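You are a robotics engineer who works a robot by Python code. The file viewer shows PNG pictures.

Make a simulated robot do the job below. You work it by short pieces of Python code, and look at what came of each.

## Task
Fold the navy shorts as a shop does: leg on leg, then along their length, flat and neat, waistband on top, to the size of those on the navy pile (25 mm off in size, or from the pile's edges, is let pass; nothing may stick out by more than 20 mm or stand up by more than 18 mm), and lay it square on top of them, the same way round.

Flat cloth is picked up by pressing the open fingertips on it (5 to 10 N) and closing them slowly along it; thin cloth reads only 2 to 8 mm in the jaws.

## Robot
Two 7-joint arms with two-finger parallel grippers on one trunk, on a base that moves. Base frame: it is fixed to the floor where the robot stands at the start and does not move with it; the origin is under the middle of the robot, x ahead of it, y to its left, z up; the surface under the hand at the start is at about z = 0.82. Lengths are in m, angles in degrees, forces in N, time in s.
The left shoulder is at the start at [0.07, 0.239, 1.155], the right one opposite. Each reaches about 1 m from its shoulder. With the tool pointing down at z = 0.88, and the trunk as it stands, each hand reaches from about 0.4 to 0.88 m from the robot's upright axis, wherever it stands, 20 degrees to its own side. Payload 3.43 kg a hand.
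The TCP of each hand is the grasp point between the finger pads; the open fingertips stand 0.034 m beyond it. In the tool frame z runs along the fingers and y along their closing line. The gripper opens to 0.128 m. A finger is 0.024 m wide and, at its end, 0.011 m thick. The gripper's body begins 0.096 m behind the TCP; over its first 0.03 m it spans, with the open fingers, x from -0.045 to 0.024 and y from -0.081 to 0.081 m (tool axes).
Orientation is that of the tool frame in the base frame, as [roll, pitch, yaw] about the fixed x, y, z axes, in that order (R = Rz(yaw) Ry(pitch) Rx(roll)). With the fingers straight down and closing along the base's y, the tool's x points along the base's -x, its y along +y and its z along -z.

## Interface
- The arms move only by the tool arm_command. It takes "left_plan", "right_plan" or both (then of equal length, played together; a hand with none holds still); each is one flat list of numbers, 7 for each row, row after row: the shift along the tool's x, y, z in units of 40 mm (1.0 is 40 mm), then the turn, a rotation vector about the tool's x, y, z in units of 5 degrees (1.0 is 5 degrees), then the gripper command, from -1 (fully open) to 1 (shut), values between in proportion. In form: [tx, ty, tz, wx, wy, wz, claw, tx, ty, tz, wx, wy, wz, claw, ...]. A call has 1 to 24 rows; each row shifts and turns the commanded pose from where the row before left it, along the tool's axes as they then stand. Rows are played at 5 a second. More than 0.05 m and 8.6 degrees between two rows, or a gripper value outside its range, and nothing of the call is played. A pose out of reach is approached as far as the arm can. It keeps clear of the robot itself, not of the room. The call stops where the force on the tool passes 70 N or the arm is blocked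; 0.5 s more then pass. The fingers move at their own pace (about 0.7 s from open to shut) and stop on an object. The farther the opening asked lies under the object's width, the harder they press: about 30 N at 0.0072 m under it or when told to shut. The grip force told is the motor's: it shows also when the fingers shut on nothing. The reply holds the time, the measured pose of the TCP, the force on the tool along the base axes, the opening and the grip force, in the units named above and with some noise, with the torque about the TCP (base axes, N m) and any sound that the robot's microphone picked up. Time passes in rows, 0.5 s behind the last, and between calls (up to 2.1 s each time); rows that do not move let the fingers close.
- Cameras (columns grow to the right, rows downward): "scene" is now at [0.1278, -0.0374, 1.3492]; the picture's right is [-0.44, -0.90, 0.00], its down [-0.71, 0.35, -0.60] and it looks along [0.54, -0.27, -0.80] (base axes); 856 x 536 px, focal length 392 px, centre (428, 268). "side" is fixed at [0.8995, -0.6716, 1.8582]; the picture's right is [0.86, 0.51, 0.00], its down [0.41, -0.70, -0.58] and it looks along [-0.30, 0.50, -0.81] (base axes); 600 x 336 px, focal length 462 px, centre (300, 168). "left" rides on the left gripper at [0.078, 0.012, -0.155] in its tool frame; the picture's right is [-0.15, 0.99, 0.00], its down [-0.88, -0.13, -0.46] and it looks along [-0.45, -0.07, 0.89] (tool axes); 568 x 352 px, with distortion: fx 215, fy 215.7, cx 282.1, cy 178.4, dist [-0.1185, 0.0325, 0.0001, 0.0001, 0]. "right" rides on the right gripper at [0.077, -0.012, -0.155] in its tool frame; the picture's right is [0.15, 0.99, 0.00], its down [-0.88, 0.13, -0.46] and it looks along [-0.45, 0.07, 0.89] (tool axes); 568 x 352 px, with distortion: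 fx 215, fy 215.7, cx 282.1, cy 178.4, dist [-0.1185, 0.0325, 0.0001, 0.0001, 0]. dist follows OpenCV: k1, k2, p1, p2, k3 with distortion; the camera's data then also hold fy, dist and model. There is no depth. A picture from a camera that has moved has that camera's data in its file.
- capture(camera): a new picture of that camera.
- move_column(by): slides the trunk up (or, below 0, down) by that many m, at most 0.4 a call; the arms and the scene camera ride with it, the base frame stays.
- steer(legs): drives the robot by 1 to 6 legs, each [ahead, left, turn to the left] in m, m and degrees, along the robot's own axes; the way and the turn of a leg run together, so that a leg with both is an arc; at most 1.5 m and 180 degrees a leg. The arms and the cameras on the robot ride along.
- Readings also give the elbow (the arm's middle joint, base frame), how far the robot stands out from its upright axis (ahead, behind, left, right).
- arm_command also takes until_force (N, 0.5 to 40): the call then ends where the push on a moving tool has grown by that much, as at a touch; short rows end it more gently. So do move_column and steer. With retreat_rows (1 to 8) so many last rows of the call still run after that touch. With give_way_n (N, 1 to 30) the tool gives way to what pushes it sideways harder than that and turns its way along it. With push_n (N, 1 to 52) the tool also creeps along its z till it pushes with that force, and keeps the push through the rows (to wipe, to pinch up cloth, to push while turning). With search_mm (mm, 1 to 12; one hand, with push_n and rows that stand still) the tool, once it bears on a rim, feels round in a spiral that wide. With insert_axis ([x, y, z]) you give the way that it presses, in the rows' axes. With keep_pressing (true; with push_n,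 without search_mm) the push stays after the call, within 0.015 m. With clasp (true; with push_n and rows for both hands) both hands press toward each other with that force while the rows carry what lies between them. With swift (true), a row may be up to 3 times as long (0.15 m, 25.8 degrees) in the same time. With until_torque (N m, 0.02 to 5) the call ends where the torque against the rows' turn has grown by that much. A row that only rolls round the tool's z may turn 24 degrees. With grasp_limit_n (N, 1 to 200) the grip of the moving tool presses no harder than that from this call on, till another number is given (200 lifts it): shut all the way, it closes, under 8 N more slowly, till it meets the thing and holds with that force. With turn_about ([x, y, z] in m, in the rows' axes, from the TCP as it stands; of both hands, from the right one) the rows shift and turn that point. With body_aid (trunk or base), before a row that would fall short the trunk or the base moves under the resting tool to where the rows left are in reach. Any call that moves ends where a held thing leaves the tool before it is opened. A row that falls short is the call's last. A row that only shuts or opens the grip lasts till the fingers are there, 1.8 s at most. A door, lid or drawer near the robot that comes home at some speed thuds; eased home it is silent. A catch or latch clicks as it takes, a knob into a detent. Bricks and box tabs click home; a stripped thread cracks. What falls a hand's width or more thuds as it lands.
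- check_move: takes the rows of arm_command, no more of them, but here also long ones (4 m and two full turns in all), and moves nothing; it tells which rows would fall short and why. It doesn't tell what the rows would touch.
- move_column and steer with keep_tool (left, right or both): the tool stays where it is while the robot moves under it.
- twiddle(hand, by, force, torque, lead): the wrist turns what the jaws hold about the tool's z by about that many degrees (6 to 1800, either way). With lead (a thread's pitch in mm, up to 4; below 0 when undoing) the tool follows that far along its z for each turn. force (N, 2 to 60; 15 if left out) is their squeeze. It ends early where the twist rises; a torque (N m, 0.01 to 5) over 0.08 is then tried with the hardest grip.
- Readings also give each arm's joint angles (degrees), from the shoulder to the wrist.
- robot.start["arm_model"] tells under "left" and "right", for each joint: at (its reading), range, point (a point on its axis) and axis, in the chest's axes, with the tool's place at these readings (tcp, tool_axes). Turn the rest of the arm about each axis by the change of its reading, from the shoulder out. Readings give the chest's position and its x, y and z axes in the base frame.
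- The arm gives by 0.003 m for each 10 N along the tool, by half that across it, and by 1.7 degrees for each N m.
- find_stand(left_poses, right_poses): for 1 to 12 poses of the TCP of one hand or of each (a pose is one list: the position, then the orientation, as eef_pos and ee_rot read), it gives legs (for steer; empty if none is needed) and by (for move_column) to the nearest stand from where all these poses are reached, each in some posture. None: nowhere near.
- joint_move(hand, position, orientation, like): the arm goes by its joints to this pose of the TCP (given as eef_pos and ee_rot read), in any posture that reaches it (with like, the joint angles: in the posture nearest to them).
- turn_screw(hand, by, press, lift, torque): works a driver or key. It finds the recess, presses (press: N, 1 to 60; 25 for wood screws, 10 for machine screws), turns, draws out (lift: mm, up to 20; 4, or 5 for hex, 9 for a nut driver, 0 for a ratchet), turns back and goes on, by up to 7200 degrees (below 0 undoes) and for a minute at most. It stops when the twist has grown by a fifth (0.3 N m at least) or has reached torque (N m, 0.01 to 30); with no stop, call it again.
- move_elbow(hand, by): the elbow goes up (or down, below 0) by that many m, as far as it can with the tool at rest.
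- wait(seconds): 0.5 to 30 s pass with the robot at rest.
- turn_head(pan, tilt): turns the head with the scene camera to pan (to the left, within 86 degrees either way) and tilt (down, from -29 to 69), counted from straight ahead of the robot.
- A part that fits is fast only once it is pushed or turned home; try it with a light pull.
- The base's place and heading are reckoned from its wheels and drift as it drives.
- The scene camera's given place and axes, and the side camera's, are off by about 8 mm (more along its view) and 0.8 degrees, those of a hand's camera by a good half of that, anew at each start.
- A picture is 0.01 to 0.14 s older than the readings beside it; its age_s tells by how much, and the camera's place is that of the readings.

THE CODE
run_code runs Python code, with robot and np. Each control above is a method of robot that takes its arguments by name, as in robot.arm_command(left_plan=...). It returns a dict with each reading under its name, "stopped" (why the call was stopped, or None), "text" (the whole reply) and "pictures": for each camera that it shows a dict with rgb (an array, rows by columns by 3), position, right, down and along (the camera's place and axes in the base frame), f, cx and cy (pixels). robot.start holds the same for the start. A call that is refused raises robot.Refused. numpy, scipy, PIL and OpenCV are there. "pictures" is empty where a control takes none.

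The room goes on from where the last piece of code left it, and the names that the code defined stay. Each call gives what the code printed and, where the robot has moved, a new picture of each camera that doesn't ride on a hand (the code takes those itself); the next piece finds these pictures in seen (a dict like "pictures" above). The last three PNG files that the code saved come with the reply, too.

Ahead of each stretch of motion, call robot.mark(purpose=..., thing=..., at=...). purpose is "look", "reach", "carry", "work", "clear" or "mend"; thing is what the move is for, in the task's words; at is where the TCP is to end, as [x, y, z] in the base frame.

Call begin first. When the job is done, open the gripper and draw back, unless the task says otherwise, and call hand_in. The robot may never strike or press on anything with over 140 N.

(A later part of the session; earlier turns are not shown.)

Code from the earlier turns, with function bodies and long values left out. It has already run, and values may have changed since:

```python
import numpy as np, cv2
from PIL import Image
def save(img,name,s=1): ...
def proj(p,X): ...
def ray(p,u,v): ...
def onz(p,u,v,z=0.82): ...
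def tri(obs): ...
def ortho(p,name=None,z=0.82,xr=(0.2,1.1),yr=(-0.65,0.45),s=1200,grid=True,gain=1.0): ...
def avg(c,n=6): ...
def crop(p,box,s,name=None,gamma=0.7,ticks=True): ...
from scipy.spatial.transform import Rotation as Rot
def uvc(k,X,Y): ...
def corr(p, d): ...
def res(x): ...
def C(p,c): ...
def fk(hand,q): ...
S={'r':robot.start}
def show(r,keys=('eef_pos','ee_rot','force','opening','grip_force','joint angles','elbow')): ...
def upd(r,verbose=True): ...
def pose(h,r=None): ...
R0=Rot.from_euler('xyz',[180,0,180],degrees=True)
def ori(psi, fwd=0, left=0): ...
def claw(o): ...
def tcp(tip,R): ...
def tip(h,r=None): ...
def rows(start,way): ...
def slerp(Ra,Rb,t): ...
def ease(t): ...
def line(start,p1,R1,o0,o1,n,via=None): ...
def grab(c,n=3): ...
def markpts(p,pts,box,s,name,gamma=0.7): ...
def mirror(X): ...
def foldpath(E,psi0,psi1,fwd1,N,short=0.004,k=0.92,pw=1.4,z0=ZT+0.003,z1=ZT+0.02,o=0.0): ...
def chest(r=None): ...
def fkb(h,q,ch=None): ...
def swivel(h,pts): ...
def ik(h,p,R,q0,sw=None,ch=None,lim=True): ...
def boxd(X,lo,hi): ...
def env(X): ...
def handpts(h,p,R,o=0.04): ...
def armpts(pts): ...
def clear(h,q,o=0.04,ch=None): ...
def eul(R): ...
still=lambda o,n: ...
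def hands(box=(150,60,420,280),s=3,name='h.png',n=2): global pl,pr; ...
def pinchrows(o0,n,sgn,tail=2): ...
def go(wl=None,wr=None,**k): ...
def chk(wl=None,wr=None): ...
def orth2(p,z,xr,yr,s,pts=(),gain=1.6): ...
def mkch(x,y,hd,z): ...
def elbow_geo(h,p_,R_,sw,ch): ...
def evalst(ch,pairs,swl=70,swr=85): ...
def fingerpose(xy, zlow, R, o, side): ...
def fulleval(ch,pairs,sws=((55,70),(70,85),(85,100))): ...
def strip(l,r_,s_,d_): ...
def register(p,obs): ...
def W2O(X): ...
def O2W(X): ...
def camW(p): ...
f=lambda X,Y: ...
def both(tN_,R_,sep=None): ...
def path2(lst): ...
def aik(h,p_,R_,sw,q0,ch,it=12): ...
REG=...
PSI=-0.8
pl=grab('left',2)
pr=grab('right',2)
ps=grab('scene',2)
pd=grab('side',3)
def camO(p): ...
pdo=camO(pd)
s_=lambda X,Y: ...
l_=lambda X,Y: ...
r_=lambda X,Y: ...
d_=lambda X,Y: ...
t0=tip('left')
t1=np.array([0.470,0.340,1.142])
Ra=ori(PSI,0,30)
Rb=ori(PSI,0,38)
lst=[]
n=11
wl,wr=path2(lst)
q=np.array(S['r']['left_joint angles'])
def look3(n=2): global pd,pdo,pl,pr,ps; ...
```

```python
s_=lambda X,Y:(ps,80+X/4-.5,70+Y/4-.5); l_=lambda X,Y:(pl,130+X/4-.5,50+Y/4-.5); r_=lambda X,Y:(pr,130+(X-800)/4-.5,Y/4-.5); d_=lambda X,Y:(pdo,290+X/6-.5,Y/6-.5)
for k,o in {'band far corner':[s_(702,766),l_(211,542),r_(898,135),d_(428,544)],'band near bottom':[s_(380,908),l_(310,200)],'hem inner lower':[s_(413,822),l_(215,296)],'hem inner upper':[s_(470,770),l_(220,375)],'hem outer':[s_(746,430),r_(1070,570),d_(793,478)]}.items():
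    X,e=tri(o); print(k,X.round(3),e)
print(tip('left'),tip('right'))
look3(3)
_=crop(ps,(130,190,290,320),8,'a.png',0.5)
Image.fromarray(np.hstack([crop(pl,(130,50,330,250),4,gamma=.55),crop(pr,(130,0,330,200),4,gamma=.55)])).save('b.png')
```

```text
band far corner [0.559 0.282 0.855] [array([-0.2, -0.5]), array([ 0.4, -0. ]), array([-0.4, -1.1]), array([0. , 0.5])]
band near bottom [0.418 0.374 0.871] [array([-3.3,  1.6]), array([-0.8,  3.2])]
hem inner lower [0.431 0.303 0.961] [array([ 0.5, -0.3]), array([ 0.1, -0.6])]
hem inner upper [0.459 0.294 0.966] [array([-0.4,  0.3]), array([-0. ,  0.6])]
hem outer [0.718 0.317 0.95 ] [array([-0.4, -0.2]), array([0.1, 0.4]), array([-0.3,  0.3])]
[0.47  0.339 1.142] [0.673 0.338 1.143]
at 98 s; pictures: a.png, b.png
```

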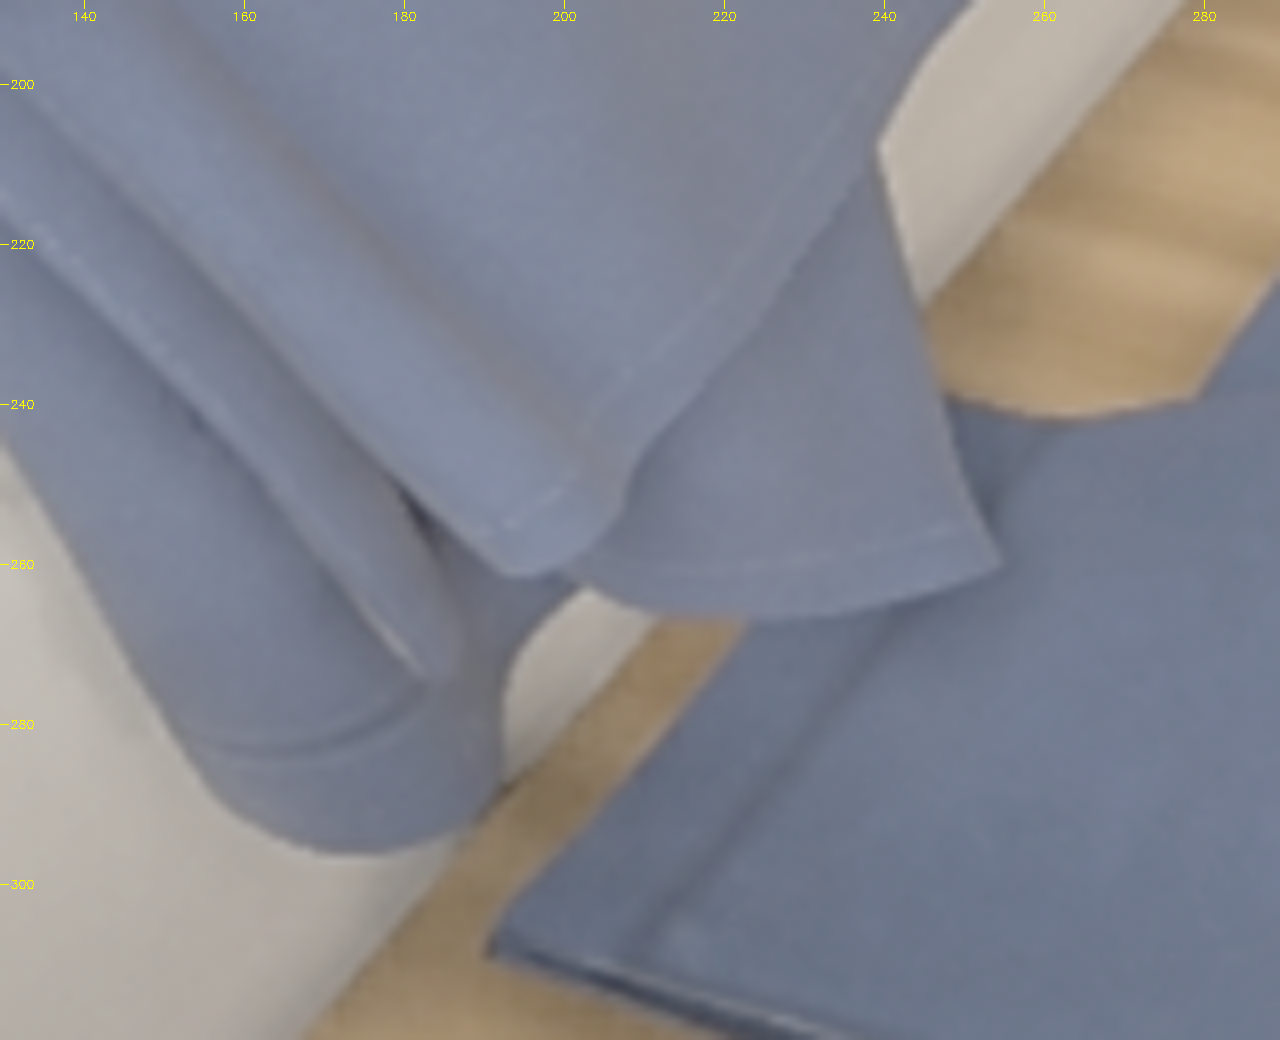

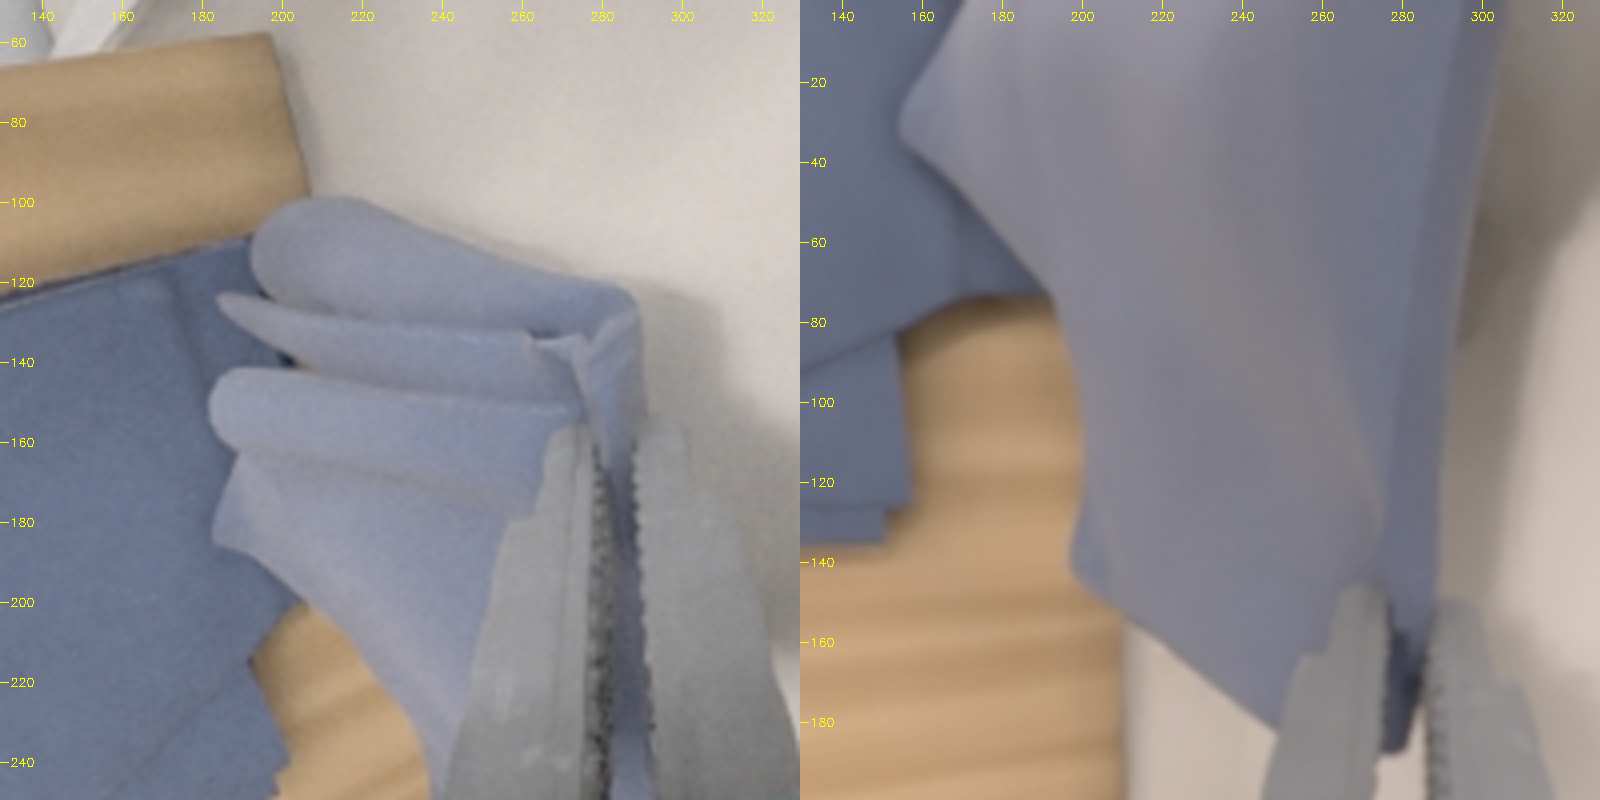

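```python
print('L hem corner from near pinch',np.linalg.norm(np.array([0.559,0.282,0.855])-tip('left')))
def tilted(N_,yaw,al,aL=None,L=0.2025):
    # hands' line has heading yaw and slopes down by al toward the far hand
    Rz=Rot.from_euler('z',yaw,degrees=True)
    RR_=Rz*Rot.from_euler('y',al,degrees=True)*R0; RL_=Rz*Rot.from_euler('y',al if aL is None else aL,degrees=True)*R0
    F_=np.array(N_)+(Rz*Rot.from_euler('y',al,degrees=True)).apply([L,0,0])
    return (tcp(N_,RL_),RL_),(tcp(F_,RR_),RR_)
def track(h,ways,q0,sw,ch):
    q=np.array(q0,float); m=999; P_=[]; Q_=[]
    for w,s in zip(ways,sw):
        q,e,pts,mm=aik(h,w[0],w[1],s,q,ch)
        if e>1e-3: mm=-99
        m=min(m,mm); P_.append(pts); Q_.append(q.copy())
    return m,P_,Q_
ch=chest(); qL0=np.array(S['r']['left_joint angles']); qR0=np.array(S['r']['right_joint angles'])
out=[]
for N_ in [(x,y,1.2) for x in (0.45,0.52,0.6) for y in (-0.05,0.05,0.15,0.22)]:
  for yaw in (-30,-50,-70,-90):
    for aL in (20,35,50):
      best=None
      ws=[tilted(N_,yaw*t,65*t,aL*t) for t in (0,0.33,0.66,1)]
      mL=max((track('left',[w[0] for w in ws],qL0,np.linspace(68,s,4),ch)+(s,) for s in (50,70,90)),key=lambda v:v[0])
      mR=max((track('right',[w[1] for w in ws],qR0,np.linspace(85,s,4),ch)+(s,) for s in (60,85,110)),key=lambda v:v[0])
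      aa=min(np.linalg.norm(armpts(a)[:,None]-armpts(b)[None],axis=-1).min() for a,b in zip(mL[1],mR[1]))-.11
      cab=min(env(armpts(b))['cab'].min() for b in mR[1])-.06; wall=min(env(armpts(a))['left'].min() for a in mL[1])-.06
      out.append((round(min(mL[0],mR[0]),1),N_,yaw,aL,round(mL[0]),mL[3],mL[2][-1].round(),round(mR[0]),mR[3],mR[2][-1].round(),round(aa,2),round(cab,2),round(wall,2)))
for aL in (20,35,50):
    for o in sorted([o for o in out if o[3]==aL],key=lambda o:-o[0])[:6]: print(*o)
```

```text
L hem corner from near pinch 0.30559213979283484
10.7 (0.45, -0.05, 1.2) -30 20 11 70 [ 113.   -8.  -95.   85.  -60.  103. -161.] 20 85 [ 66.  62. -85. 101. -36.  63. -94.] 0.09 0.05 0.15
0.5 (0.45, 0.05, 1.2) -30 20 1 70 [ 113.    0.  -98.   85.  -64.  104. -171.] 19 60 [  95.   44. -128.   91.   -4.   54. -116.] 0.09 0.19 0.1
0.1 (0.52, -0.05, 1.2) -30 20 0 70 [ 111.  -16.  -96.   66.  -64.  108. -172.] 19 85 [ 68.  60. -85.  87. -33.  73. -99.] 0.09 0.07 0.18
-3.3 (0.45, -0.05, 1.2) -50 20 -3 90 [ 101.  -10.  -80.   90.  -76.  118. -171.] 20 85 [ 43.  74. -66. 119. -45.  41. -80.] 0.09 -0.04 0.15
-5.9 (0.52, 0.05, 1.2) -30 20 -6 90 [ 101.   -8.  -83.   66.  -82.  119. -178.] 18 60 [  92.   43. -125.   77.   -5.   66. -116.] 0.09 0.19 0.14
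-7.6 (0.45, 0.15, 1.2) -30 20 -8 90 [ 101.    8.  -84.   80.  -81.  119. -180.] 17 60 [  92.   32. -125.   77.   -0.   56. -114.] 0.09 0.24 0.07
-0.7 (0.45, -0.05, 1.2) -30 35 -1 50 [ 120.  -19. -110.   72.  -48.  108. -173.] 20 85 [ 66.  62. -85. 101. -36.  63. -94.] 0.09 0.05 0.15
-4.2 (0.45, 0.05, 1.2) -30 35 -4 70 [ 109.   -8.  -99.   73.  -65.  119. -174.] 19 60 [  95.   44. -128.   91.   -4.   54. -116.] 0.09 0.19 0.1
-5.5 (0.45, -0.05, 1.2) -50 35 -5 70 [ 110.  -18.  -95.   80.  -67.  118. -177.] 20 85 [ 43.  74. -66. 119. -45.  41. -80.] 0.09 -0.04 0.15
-8.9 (0.52, -0.05, 1.2) -30 35 -9 70 [ 107.  -27.  -98.   48.  -68.  124. -180.] 19 85 [ 68.  60. -85.  87. -33.  73. -99.] 0.09 0.07 0.18
-14.2 (0.45, 0.15, 1.2) -30 35 -14 70 [ 108.   -2. -102.   69.  -72.  120. -186.] 17 60 [  92.   32. -125.   77.   -0.   56. -114.] 0.09 0.24 0.07
-14.4 (0.45, 0.05, 1.2) -50 35 -14 70 [ 110.   -8.  -98.   82.  -73.  118. -186.] 19 85 [ 65.  62. -88. 113. -44.  34. -76.] 0.09 0.06 0.1
-8.8 (0.45, -0.05, 1.2) -30 50 -9 50 [ 114.  -28. -114.   59.  -50.  124. -176.] 20 85 [ 66.  62. -85. 101. -36.  63. -94.] 0.09 0.05 0.15
-12.5 (0.45, 0.05, 1.2) -30 50 -13 50 [ 113.  -19. -117.   61.  -56.  123. -185.] 19 60 [  95.   44. -128.   91.   -4.   54. -116.] 0.09 0.19 0.1
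-14.3 (0.45, -0.05, 1.2) -50 50 -14 50 [ 117.  -28. -110.   71.  -59.  120. -186.] 20 85 [ 43.  74. -66. 119. -45.  41. -80.] 0.09 -0.04 0.15
-15.9 (0.45, 0.05, 1.2) -50 50 -16 70 [ 106.  -15. -100.   75.  -78.  130. -188.] 19 85 [ 65.  62. -88. 113. -44.  34. -76.] 0.09 0.06 0.1
-17.3 (0.45, -0.05, 1.2) -70 50 -17 70 [ 108.  -24.  -96.   84.  -79.  129. -189.] 7 85 [ -1.  76. -28. 137. -84.  22. -41.] 0.09 -0.06 0.15
-19.4 (0.45, 0.15, 1.2) -30 50 -19 70 [ 103.  -10. -104.   58.  -79.  133. -191.] 17 60 [  92.   32. -125.   77.   -0.   56. -114.] 0.09 0.24 0.07
at 98 s; pictures: none, as the robot has not moved
```

```python
out=[]
for N_ in [(x,y,1.19) for x in (0.38,0.43,0.48) for y in (-0.1,-0.03,0.04,0.11)]:
  for yaw in (10,0,-10,-20):
    for aL in (20,30,40):
      ws=[tilted(N_,yaw*t,68*t,aL*t) for t in (0,0.33,0.66,1)]
      mL=max((track('left',[w[0] for w in ws],qL0,np.linspace(68,s,4),ch)+(s,) for s in (55,70)),key=lambda v:v[0])
      mR=max((track('right',[w[1] for w in ws],qR0,np.linspace(85,s,4),ch)+(s,) for s in (70,90)),key=lambda v:v[0])
      aa=min(np.linalg.norm(armpts(a)[:,None]-armpts(b)[None],axis=-1).min() for a,b in zip(mL[1],mR[1]))-.11
      cab=min(env(armpts(b))['cab'].min() for b in mR[1])-.06; wall=min(env(armpts(a))['left'].min() for a in mL[1])-.06
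      out.append((round(min(mL[0],mR[0],cab*200,wall*200),1),N_,yaw,aL,round(mL[0]),mL[3],mL[2][-1].round(),round(mR[0]),mR[3],mR[2][-1].round(),round(aa,2),round(cab,2),round(wall,2)))
for aL in (20,30,40):
    for o in sorted([o for o in out if o[3]==aL],key=lambda o:-o[0])[:6]: print(*o)
```

```text
21.4 (0.38, -0.03, 1.19) 10 20 26 55 [ 123.    3. -109.   99.  -42.   83. -132.] 21 70 [  83.   28. -113.   74.  -22.   88. -119.] 0.09 0.21 0.11
21.4 (0.38, -0.03, 1.19) 0 20 24 55 [ 123.    1. -109.   99.  -44.   85. -140.] 21 70 [  84.   36. -114.   83.  -21.   78. -115.] 0.09 0.2 0.11
21.4 (0.38, -0.03, 1.19) -10 20 23 55 [ 124.   -0. -108.   99.  -46.   87. -147.] 21 70 [  84.   43. -114.   92.  -20.   68. -113.] 0.09 0.19 0.11
21.2 (0.38, -0.1, 1.19) 10 20 21 70 [ 114.   -2.  -95.   99.  -49.   90. -116.] 23 70 [  84.   38. -114.   86.  -26.   85. -118.] 0.09 0.16 0.15
19.5 (0.43, 0.04, 1.19) 0 20 21 55 [ 121.    1. -113.   86.  -47.   91. -151.] 20 70 [  82.   25. -112.   59.  -18.   91. -118.] 0.09 0.24 0.1
19.4 (0.38, -0.1, 1.19) 0 20 19 70 [ 114.   -4.  -94.   99.  -51.   93. -124.] 23 70 [  84.   45. -114.   93.  -25.   77. -115.] 0.09 0.15 0.15
21.4 (0.38, -0.03, 1.19) 10 30 22 55 [ 120.   -1. -111.   91.  -37.   92. -136.] 21 70 [  83.   28. -113.   74.  -22.   88. -119.] 0.09 0.21 0.11
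19.8 (0.38, -0.03, 1.19) 0 30 20 55 [ 120.   -3. -110.   90.  -40.   95. -143.] 21 70 [  84.   36. -114.   83.  -21.   78. -115.] 0.09 0.2 0.11
18.1 (0.38, -0.1, 1.19) 10 30 18 70 [ 111.   -5.  -97.   91.  -43.   97. -121.] 23 70 [  84.   38. -114.   86.  -26.   85. -118.] 0.09 0.16 0.15
18.1 (0.38, -0.03, 1.19) -10 30 18 55 [ 120.   -5. -109.   91.  -43.   97. -150.] 21 70 [  84.   43. -114.   92.  -20.   68. -113.] 0.09 0.19 0.11
16.5 (0.43, -0.03, 1.19) 10 30 17 55 [ 118.   -6. -111.   78.  -37.   97. -140.] 18 70 [  82.   27. -112.   64.  -23.   97. -122.] 0.09 0.2 0.13
16.3 (0.38, 0.04, 1.19) 10 30 19 55 [ 120.    4. -115.   88.  -40.   96. -143.] 20 70 [  82.   18. -113.   58.  -20.   94. -120.] 0.09 0.25 0.08
13.6 (0.38, -0.03, 1.19) 10 40 14 55 [ 116.   -5. -113.   82.  -32.  101. -139.] 21 70 [  83.   28. -113.   74.  -22.   88. -119.] 0.09 0.21 0.11
12.6 (0.38, -0.1, 1.19) 10 40 13 55 [ 117.  -10. -110.   83.  -29.   98. -133.] 23 70 [  84.   38. -114.   86.  -26.   85. -118.] 0.09 0.16 0.15
10.7 (0.38, -0.03, 1.19) 0 40 11 55 [ 116.   -7. -112.   82.  -36.  104. -145.] 21 70 [  84.   36. -114.   83.  -21.   78. -115.] 0.09 0.2 0.11
9.8 (0.38, 0.04, 1.19) 10 40 10 55 [ 116.   -0. -116.   79.  -36.  105. -145.] 20 70 [  82.   18. -113.   58.  -20.   94. -120.] 0.09 0.25 0.08
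9.7 (0.38, -0.1, 1.19) 0 40 10 55 [ 117.  -13. -109.   82.  -33.  102. -139.] 23 70 [  84.   45. -114.   93.  -25.   77. -115.] 0.09 0.15 0.15
8.7 (0.38, -0.03, 1.19) -10 40 9 55 [ 117.  -10. -110.   83.  -40.  106. -151.] 21 70 [  84.   43. -114.   92.  -20.   68. -113.] 0.09 0.19 0.11
at 98 s; pictures: none, as the robot has not moved
```

```python
N0=tip('left'); N1=np.array([0.40,-0.03,1.195]); n=24; wl=[]; wr=[]
for i in range(1,n+1):
    t=0.6*ease(i/n)+0.4*i/n; tz=ease(min(1,i/8)); ta=ease(np.clip((i-4)/(n-4),0,1))*0.6+0.4*np.clip((i-4)/(n-4),0,1)
    N_=N0+(N1-N0)*np.array([t,t,tz]); al=68*ta; aL=30*ta; lf=38*(1-t)
    RL_=Rot.from_euler('y',aL,degrees=True)*ori(PSI,0,lf); RR_=Rot.from_euler('y',al,degrees=True)*ori(PSI,0,lf)
    F_=N_+Rot.from_euler('y',al,degrees=True).apply([0.2025-0.008*ta,-0.002,0])
    wl.append((tcp(N_,RL_),RL_,0)); wr.append((tcp(F_,RR_),RR_,0))
robot.mark(purpose='mend',thing='tilt the navy shorts so the dropped leg falls back into the fold',at=[float(x) for x in wr[-1][0]])
if chk(wl,wr): r=go(wl,wr)
look3(1)
_=crop(ps,(200,60,600,460),3,'a.png',0.55)
Image.fromarray(np.hstack([crop(pl,(60,0,500,300),2,gamma=.55),crop(pr,(60,0,500,300),2,gamma=.55)])).save('b.png')
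_=crop(pd,(180,0,440,240),4,'c.png',0.55)
```

```text
every row is in reach
t 103.4 stopped: None
  left {'eef_pos': [0.4178, -0.0302, 1.2247], 'ee_rot': [-179.3, -30.1, 178.8], 'force': [-0.4, -0.2, -2.4], 'opening': 0.007, 'grip_force': 14.2, 'joint angles': [111.8, -2.6, -99.3, 86.4, -47.2, 103.9, -137.7], 'elbow': [0.262, 0.17, 1.467]}
  right {'eef_pos': [0.5055, -0.033, 1.0263], 'ee_rot': [-178.8, -68.2, 178.8], 'force': [1.2, -2.8, -2.5], 'opening': 0.0101, 'grip_force': 25.8, 'joint angles': [63.7, 38.0, -76.2, 82.0, -42.3, 91.7, -96.5], 'elbow': [0.664, -0.366, 1.163]}
  base [0.0508, -0.288, 43.2] chest [0.0559, -0.2851, 1.3136] out [0.73, 0.3, 0.3, 0.56]
at 104 s; pictures: scene, side, a.png, b.png, c.png
```

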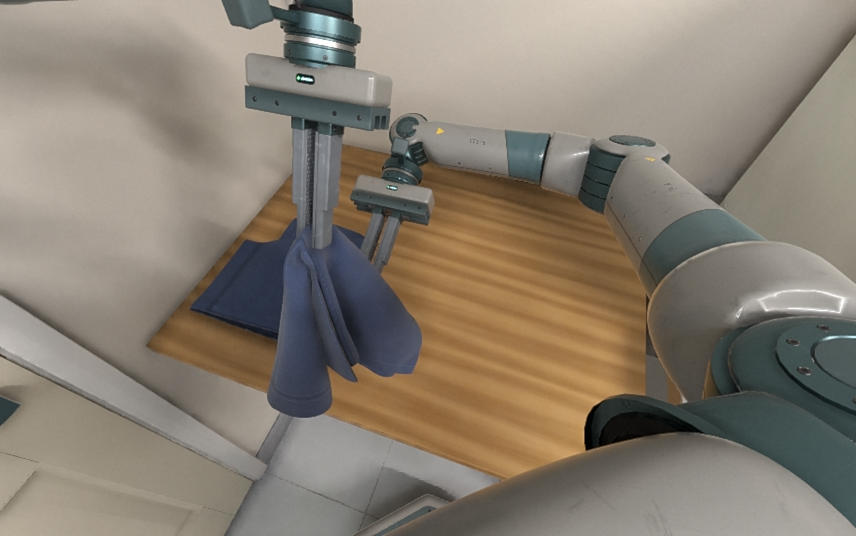

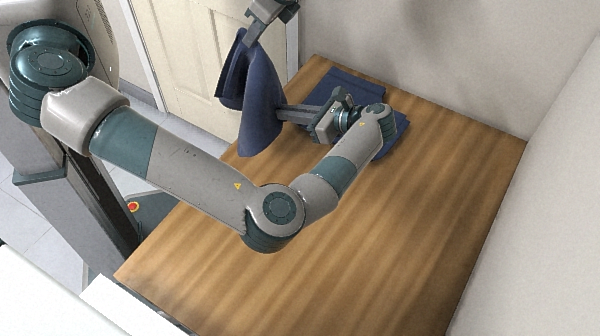

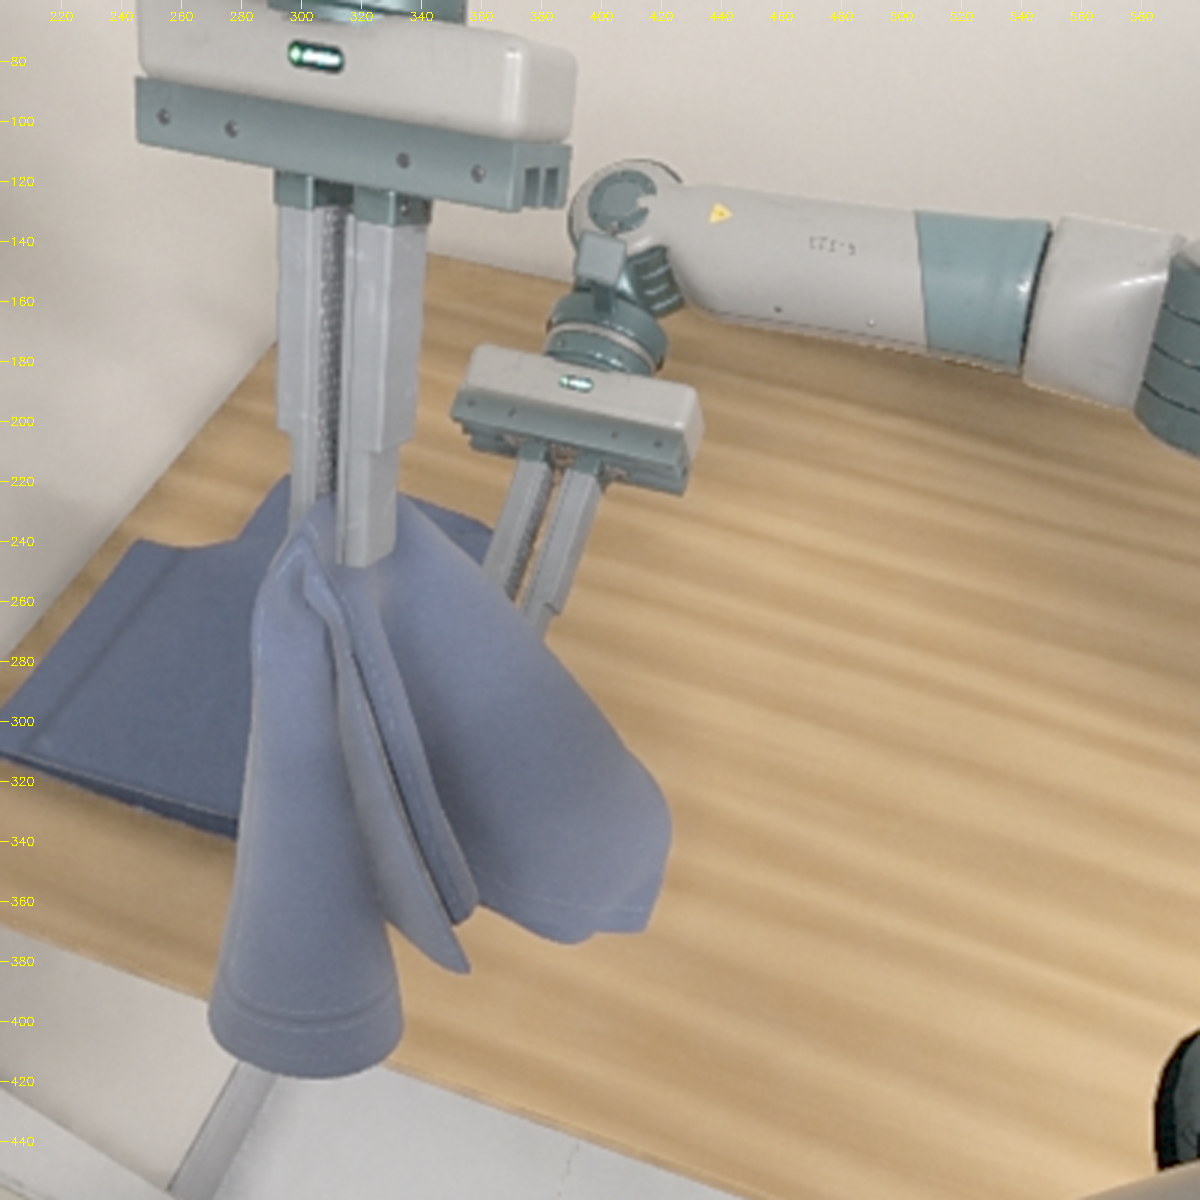

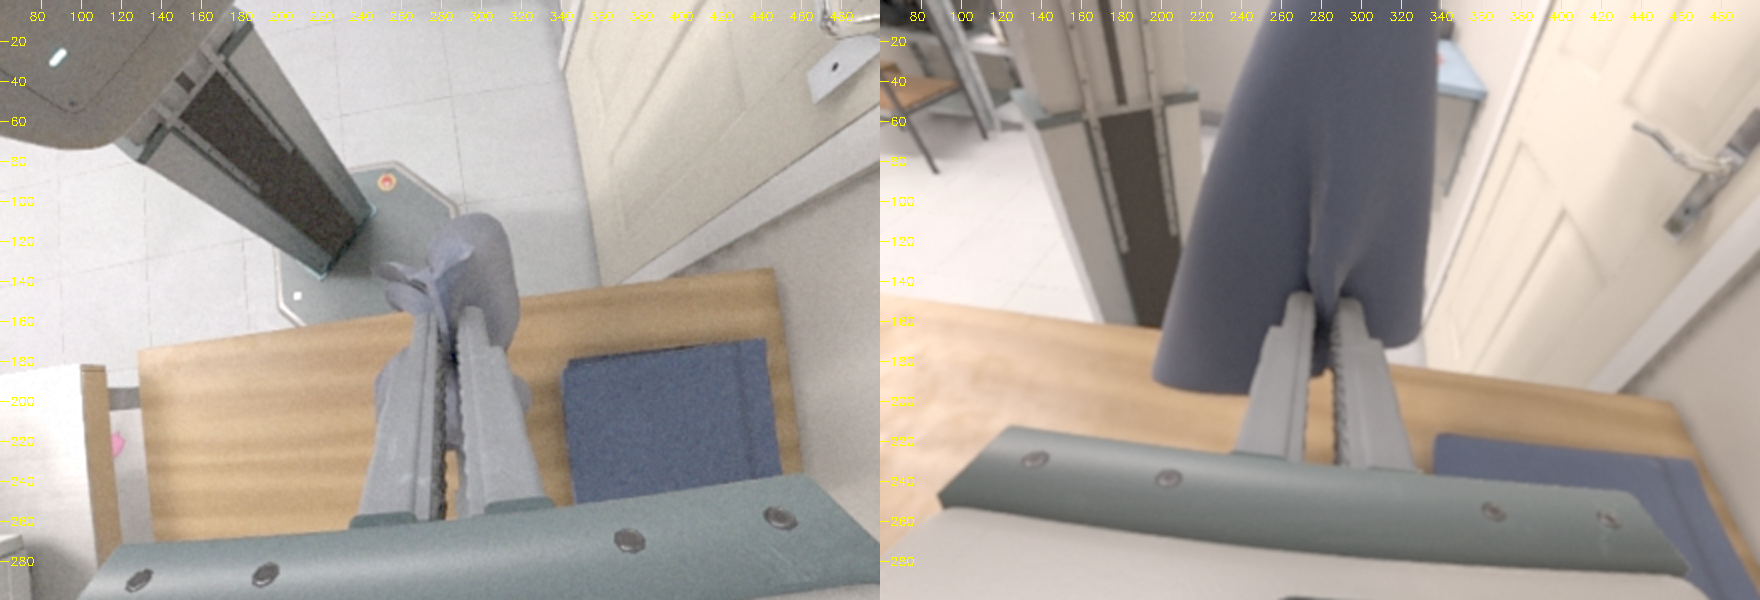

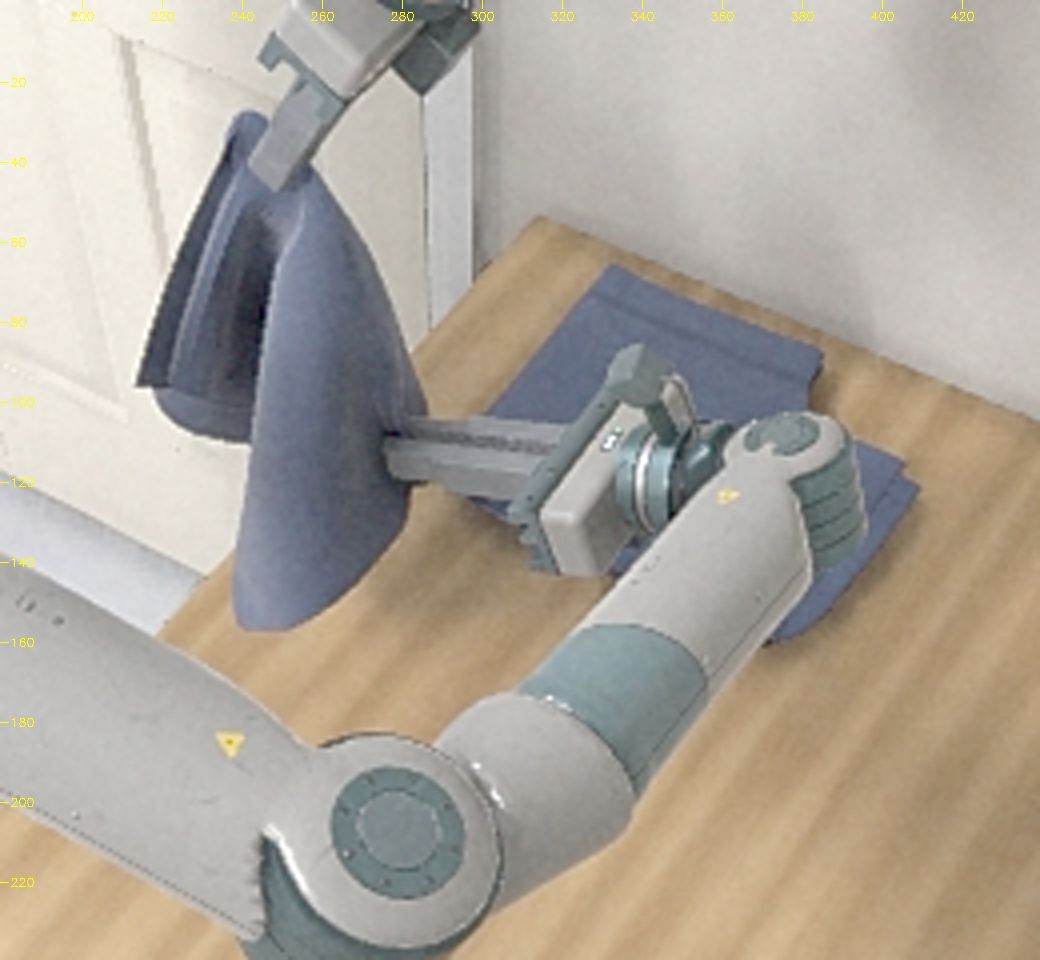

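```python
pR_,RR_=pose('right')
wr=[(pR_+RR_.apply([0,0,0.002*(i+1)]),RR_,o) for i,o in enumerate([0.025,0.045,0.065,0.085,0.105,0.12])]
robot.mark(purpose='mend',thing='regrip both legs of the navy shorts at the fold',at=[float(x) for x in pR_+RR_.apply([0,0,0.05])])
r=go(None,wr)
look3(2)
_=crop(ps,(240,180,480,440),5,'a.png',0.55)
Image.fromarray(np.hstack([crop(pl,(160,60,400,300),3,gamma=.55),crop(pr,(160,0,400,240),3,gamma=.55)])).save('b.png')
_=crop(pd,(190,10,350,180),6,'c.png',0.55)
```

```text
t 106.3 stopped: None
  left {'eef_pos': [0.4178, -0.0301, 1.2249], 'ee_rot': [-179.3, -30.1, 178.9], 'force': [-0.4, -0.1, -2.1], 'opening': 0.007, 'grip_force': 13.9, 'joint angles': [111.8, -2.5, -99.3, 86.4, -47.2, 103.9, -137.7], 'elbow': [0.261, 0.17, 1.468]}
  right {'eef_pos': [0.4944, -0.0326, 1.0212], 'ee_rot': [-179.2, -68.0, 179.2], 'force': [0.8, -2.8, -2.8], 'opening': 0.1199, 'grip_force': 0.1, 'joint angles': [62.9, 38.0, -76.2, 83.6, -43.0, 90.2, -96.0], 'elbow': [0.663, -0.367, 1.158]}
  base [0.0508, -0.288, 43.2] chest [0.0558, -0.2852, 1.3136] out [0.72, 0.3, 0.3, 0.56]
at 107 s; pictures: scene, side, a.png, b.png, c.png
```

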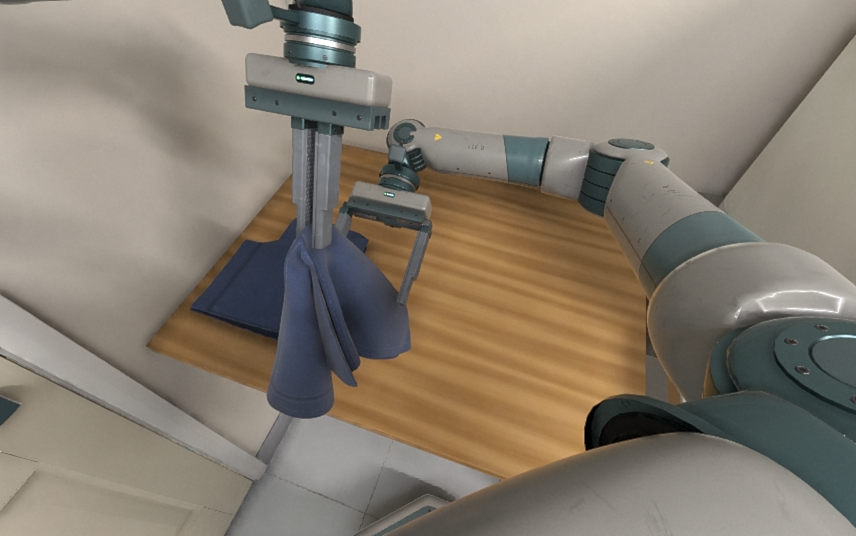

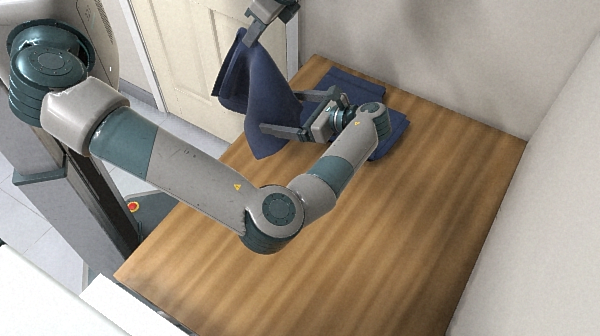

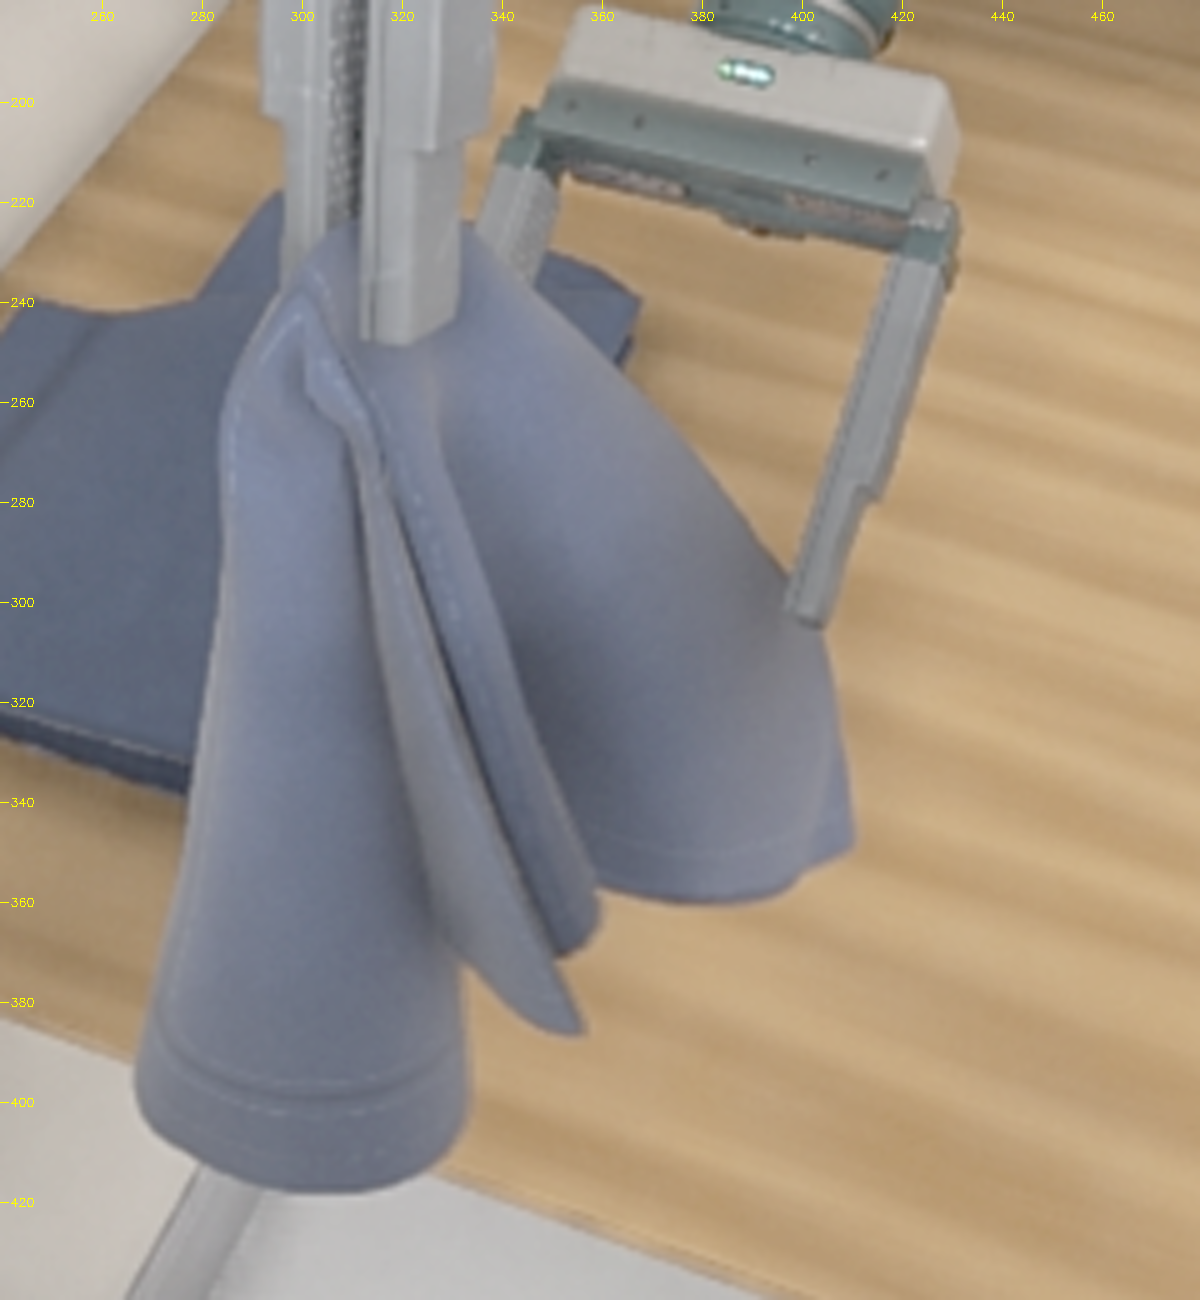

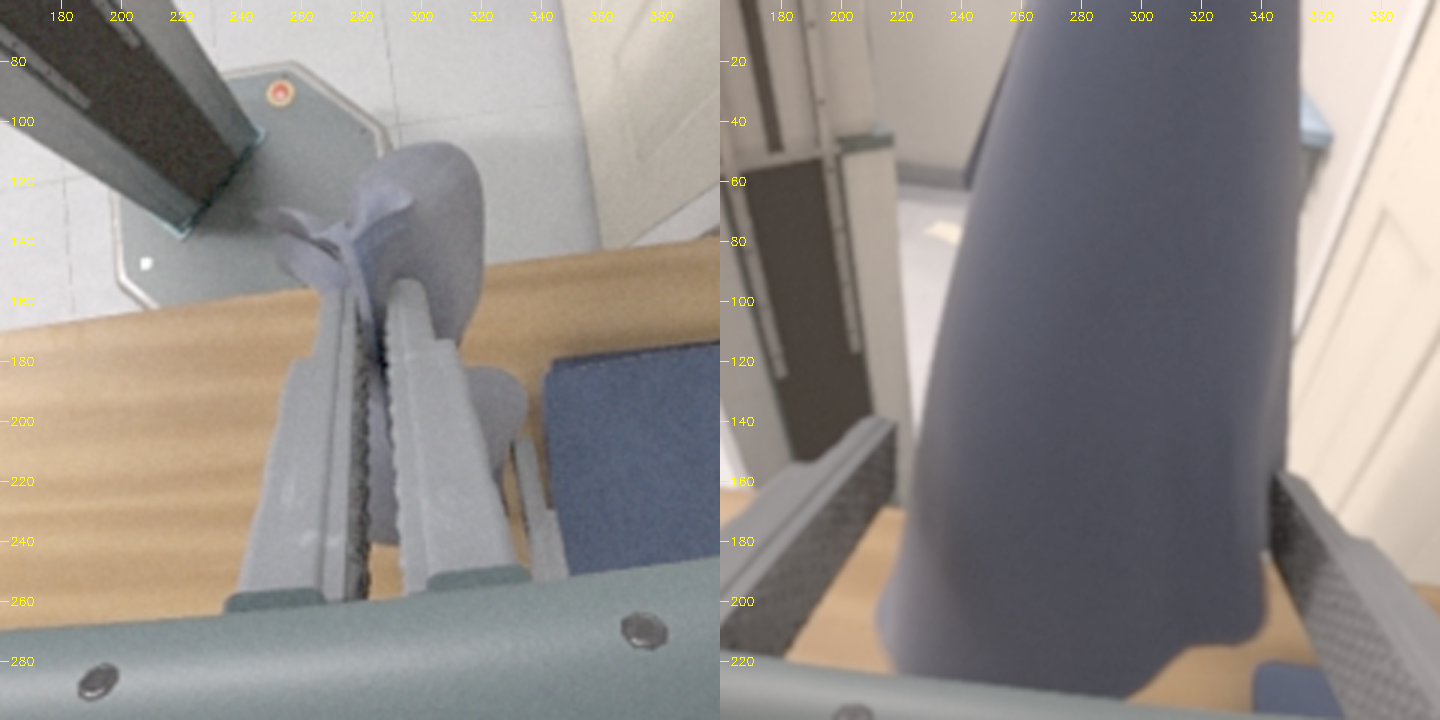

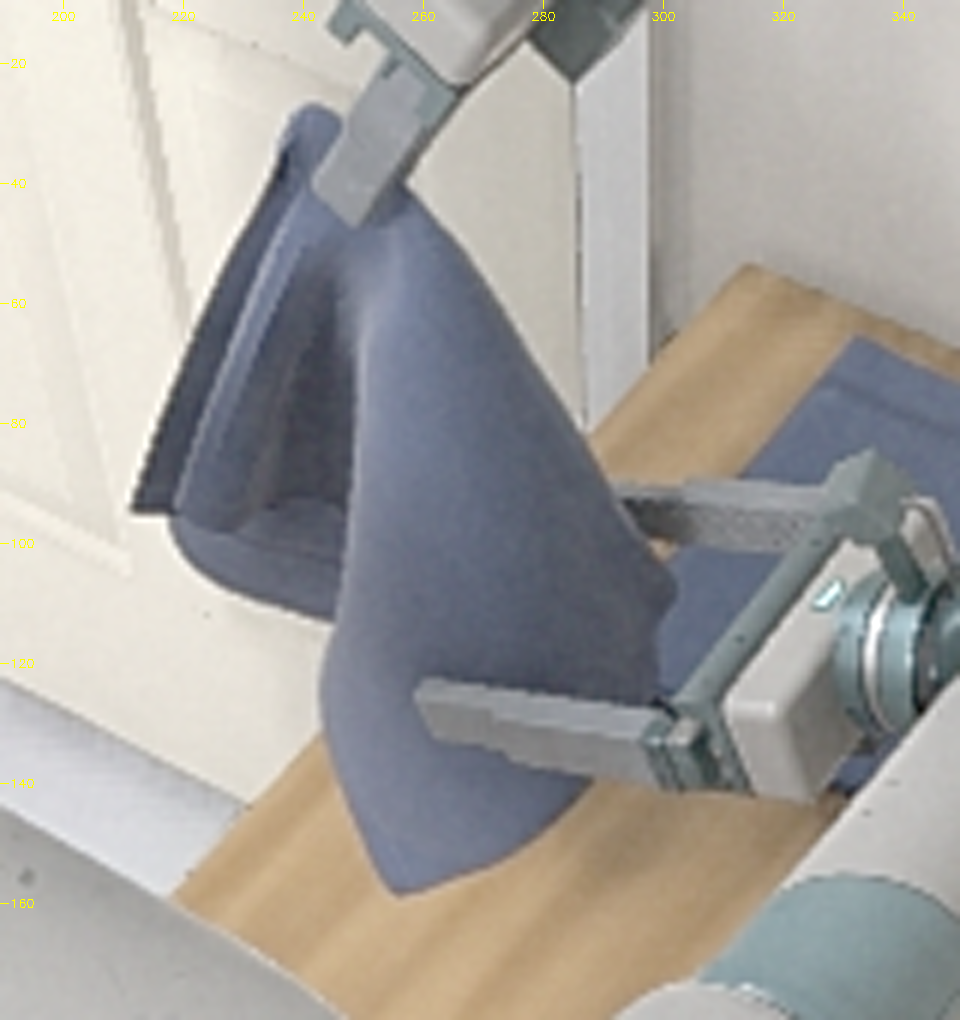

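```python
look3(4)
_=crop(pr,(180,100,400,250),7,'a.png',0.45)
_=crop(pd,(230,70,330,170),10,'b.png',0.5)
_=crop(pl,(240,150,370,270),8,'c.png',0.5)
tR=tip('right'); RR_=pose('right')[1]
def inR(X): return RR_.inv().apply(X-tR).round(3)
for k,o in {'notch':[(pr,315,215),(pdo,298.7,114)],'hem corner':[(pr,212,203),(pdo,255.5,158.5),(ps,410,349)]}.items():
    X,e=tri(o); print(k,X.round(3),inR(X),e,np.linalg.norm(X-tip('left')))
print('N in right tool',inR(tip('left')))
```

```text
notch [0.504 0.006 0.981] [-0.041  0.039 -0.028] [array([-0.1,  0.2]), array([-0. , -0.1])] 0.24076129291794612
hem corner [ 0.447 -0.116  0.893] [-0.101 -0.083  0.058] [array([ 1.2, -0.6]), array([0.3, 0. ]), array([1.1, 0.1])] 0.31765985259220564
N in right tool [ 0.197  0.001 -0.012]
at 109 s; pictures: a.png, b.png, c.png
```

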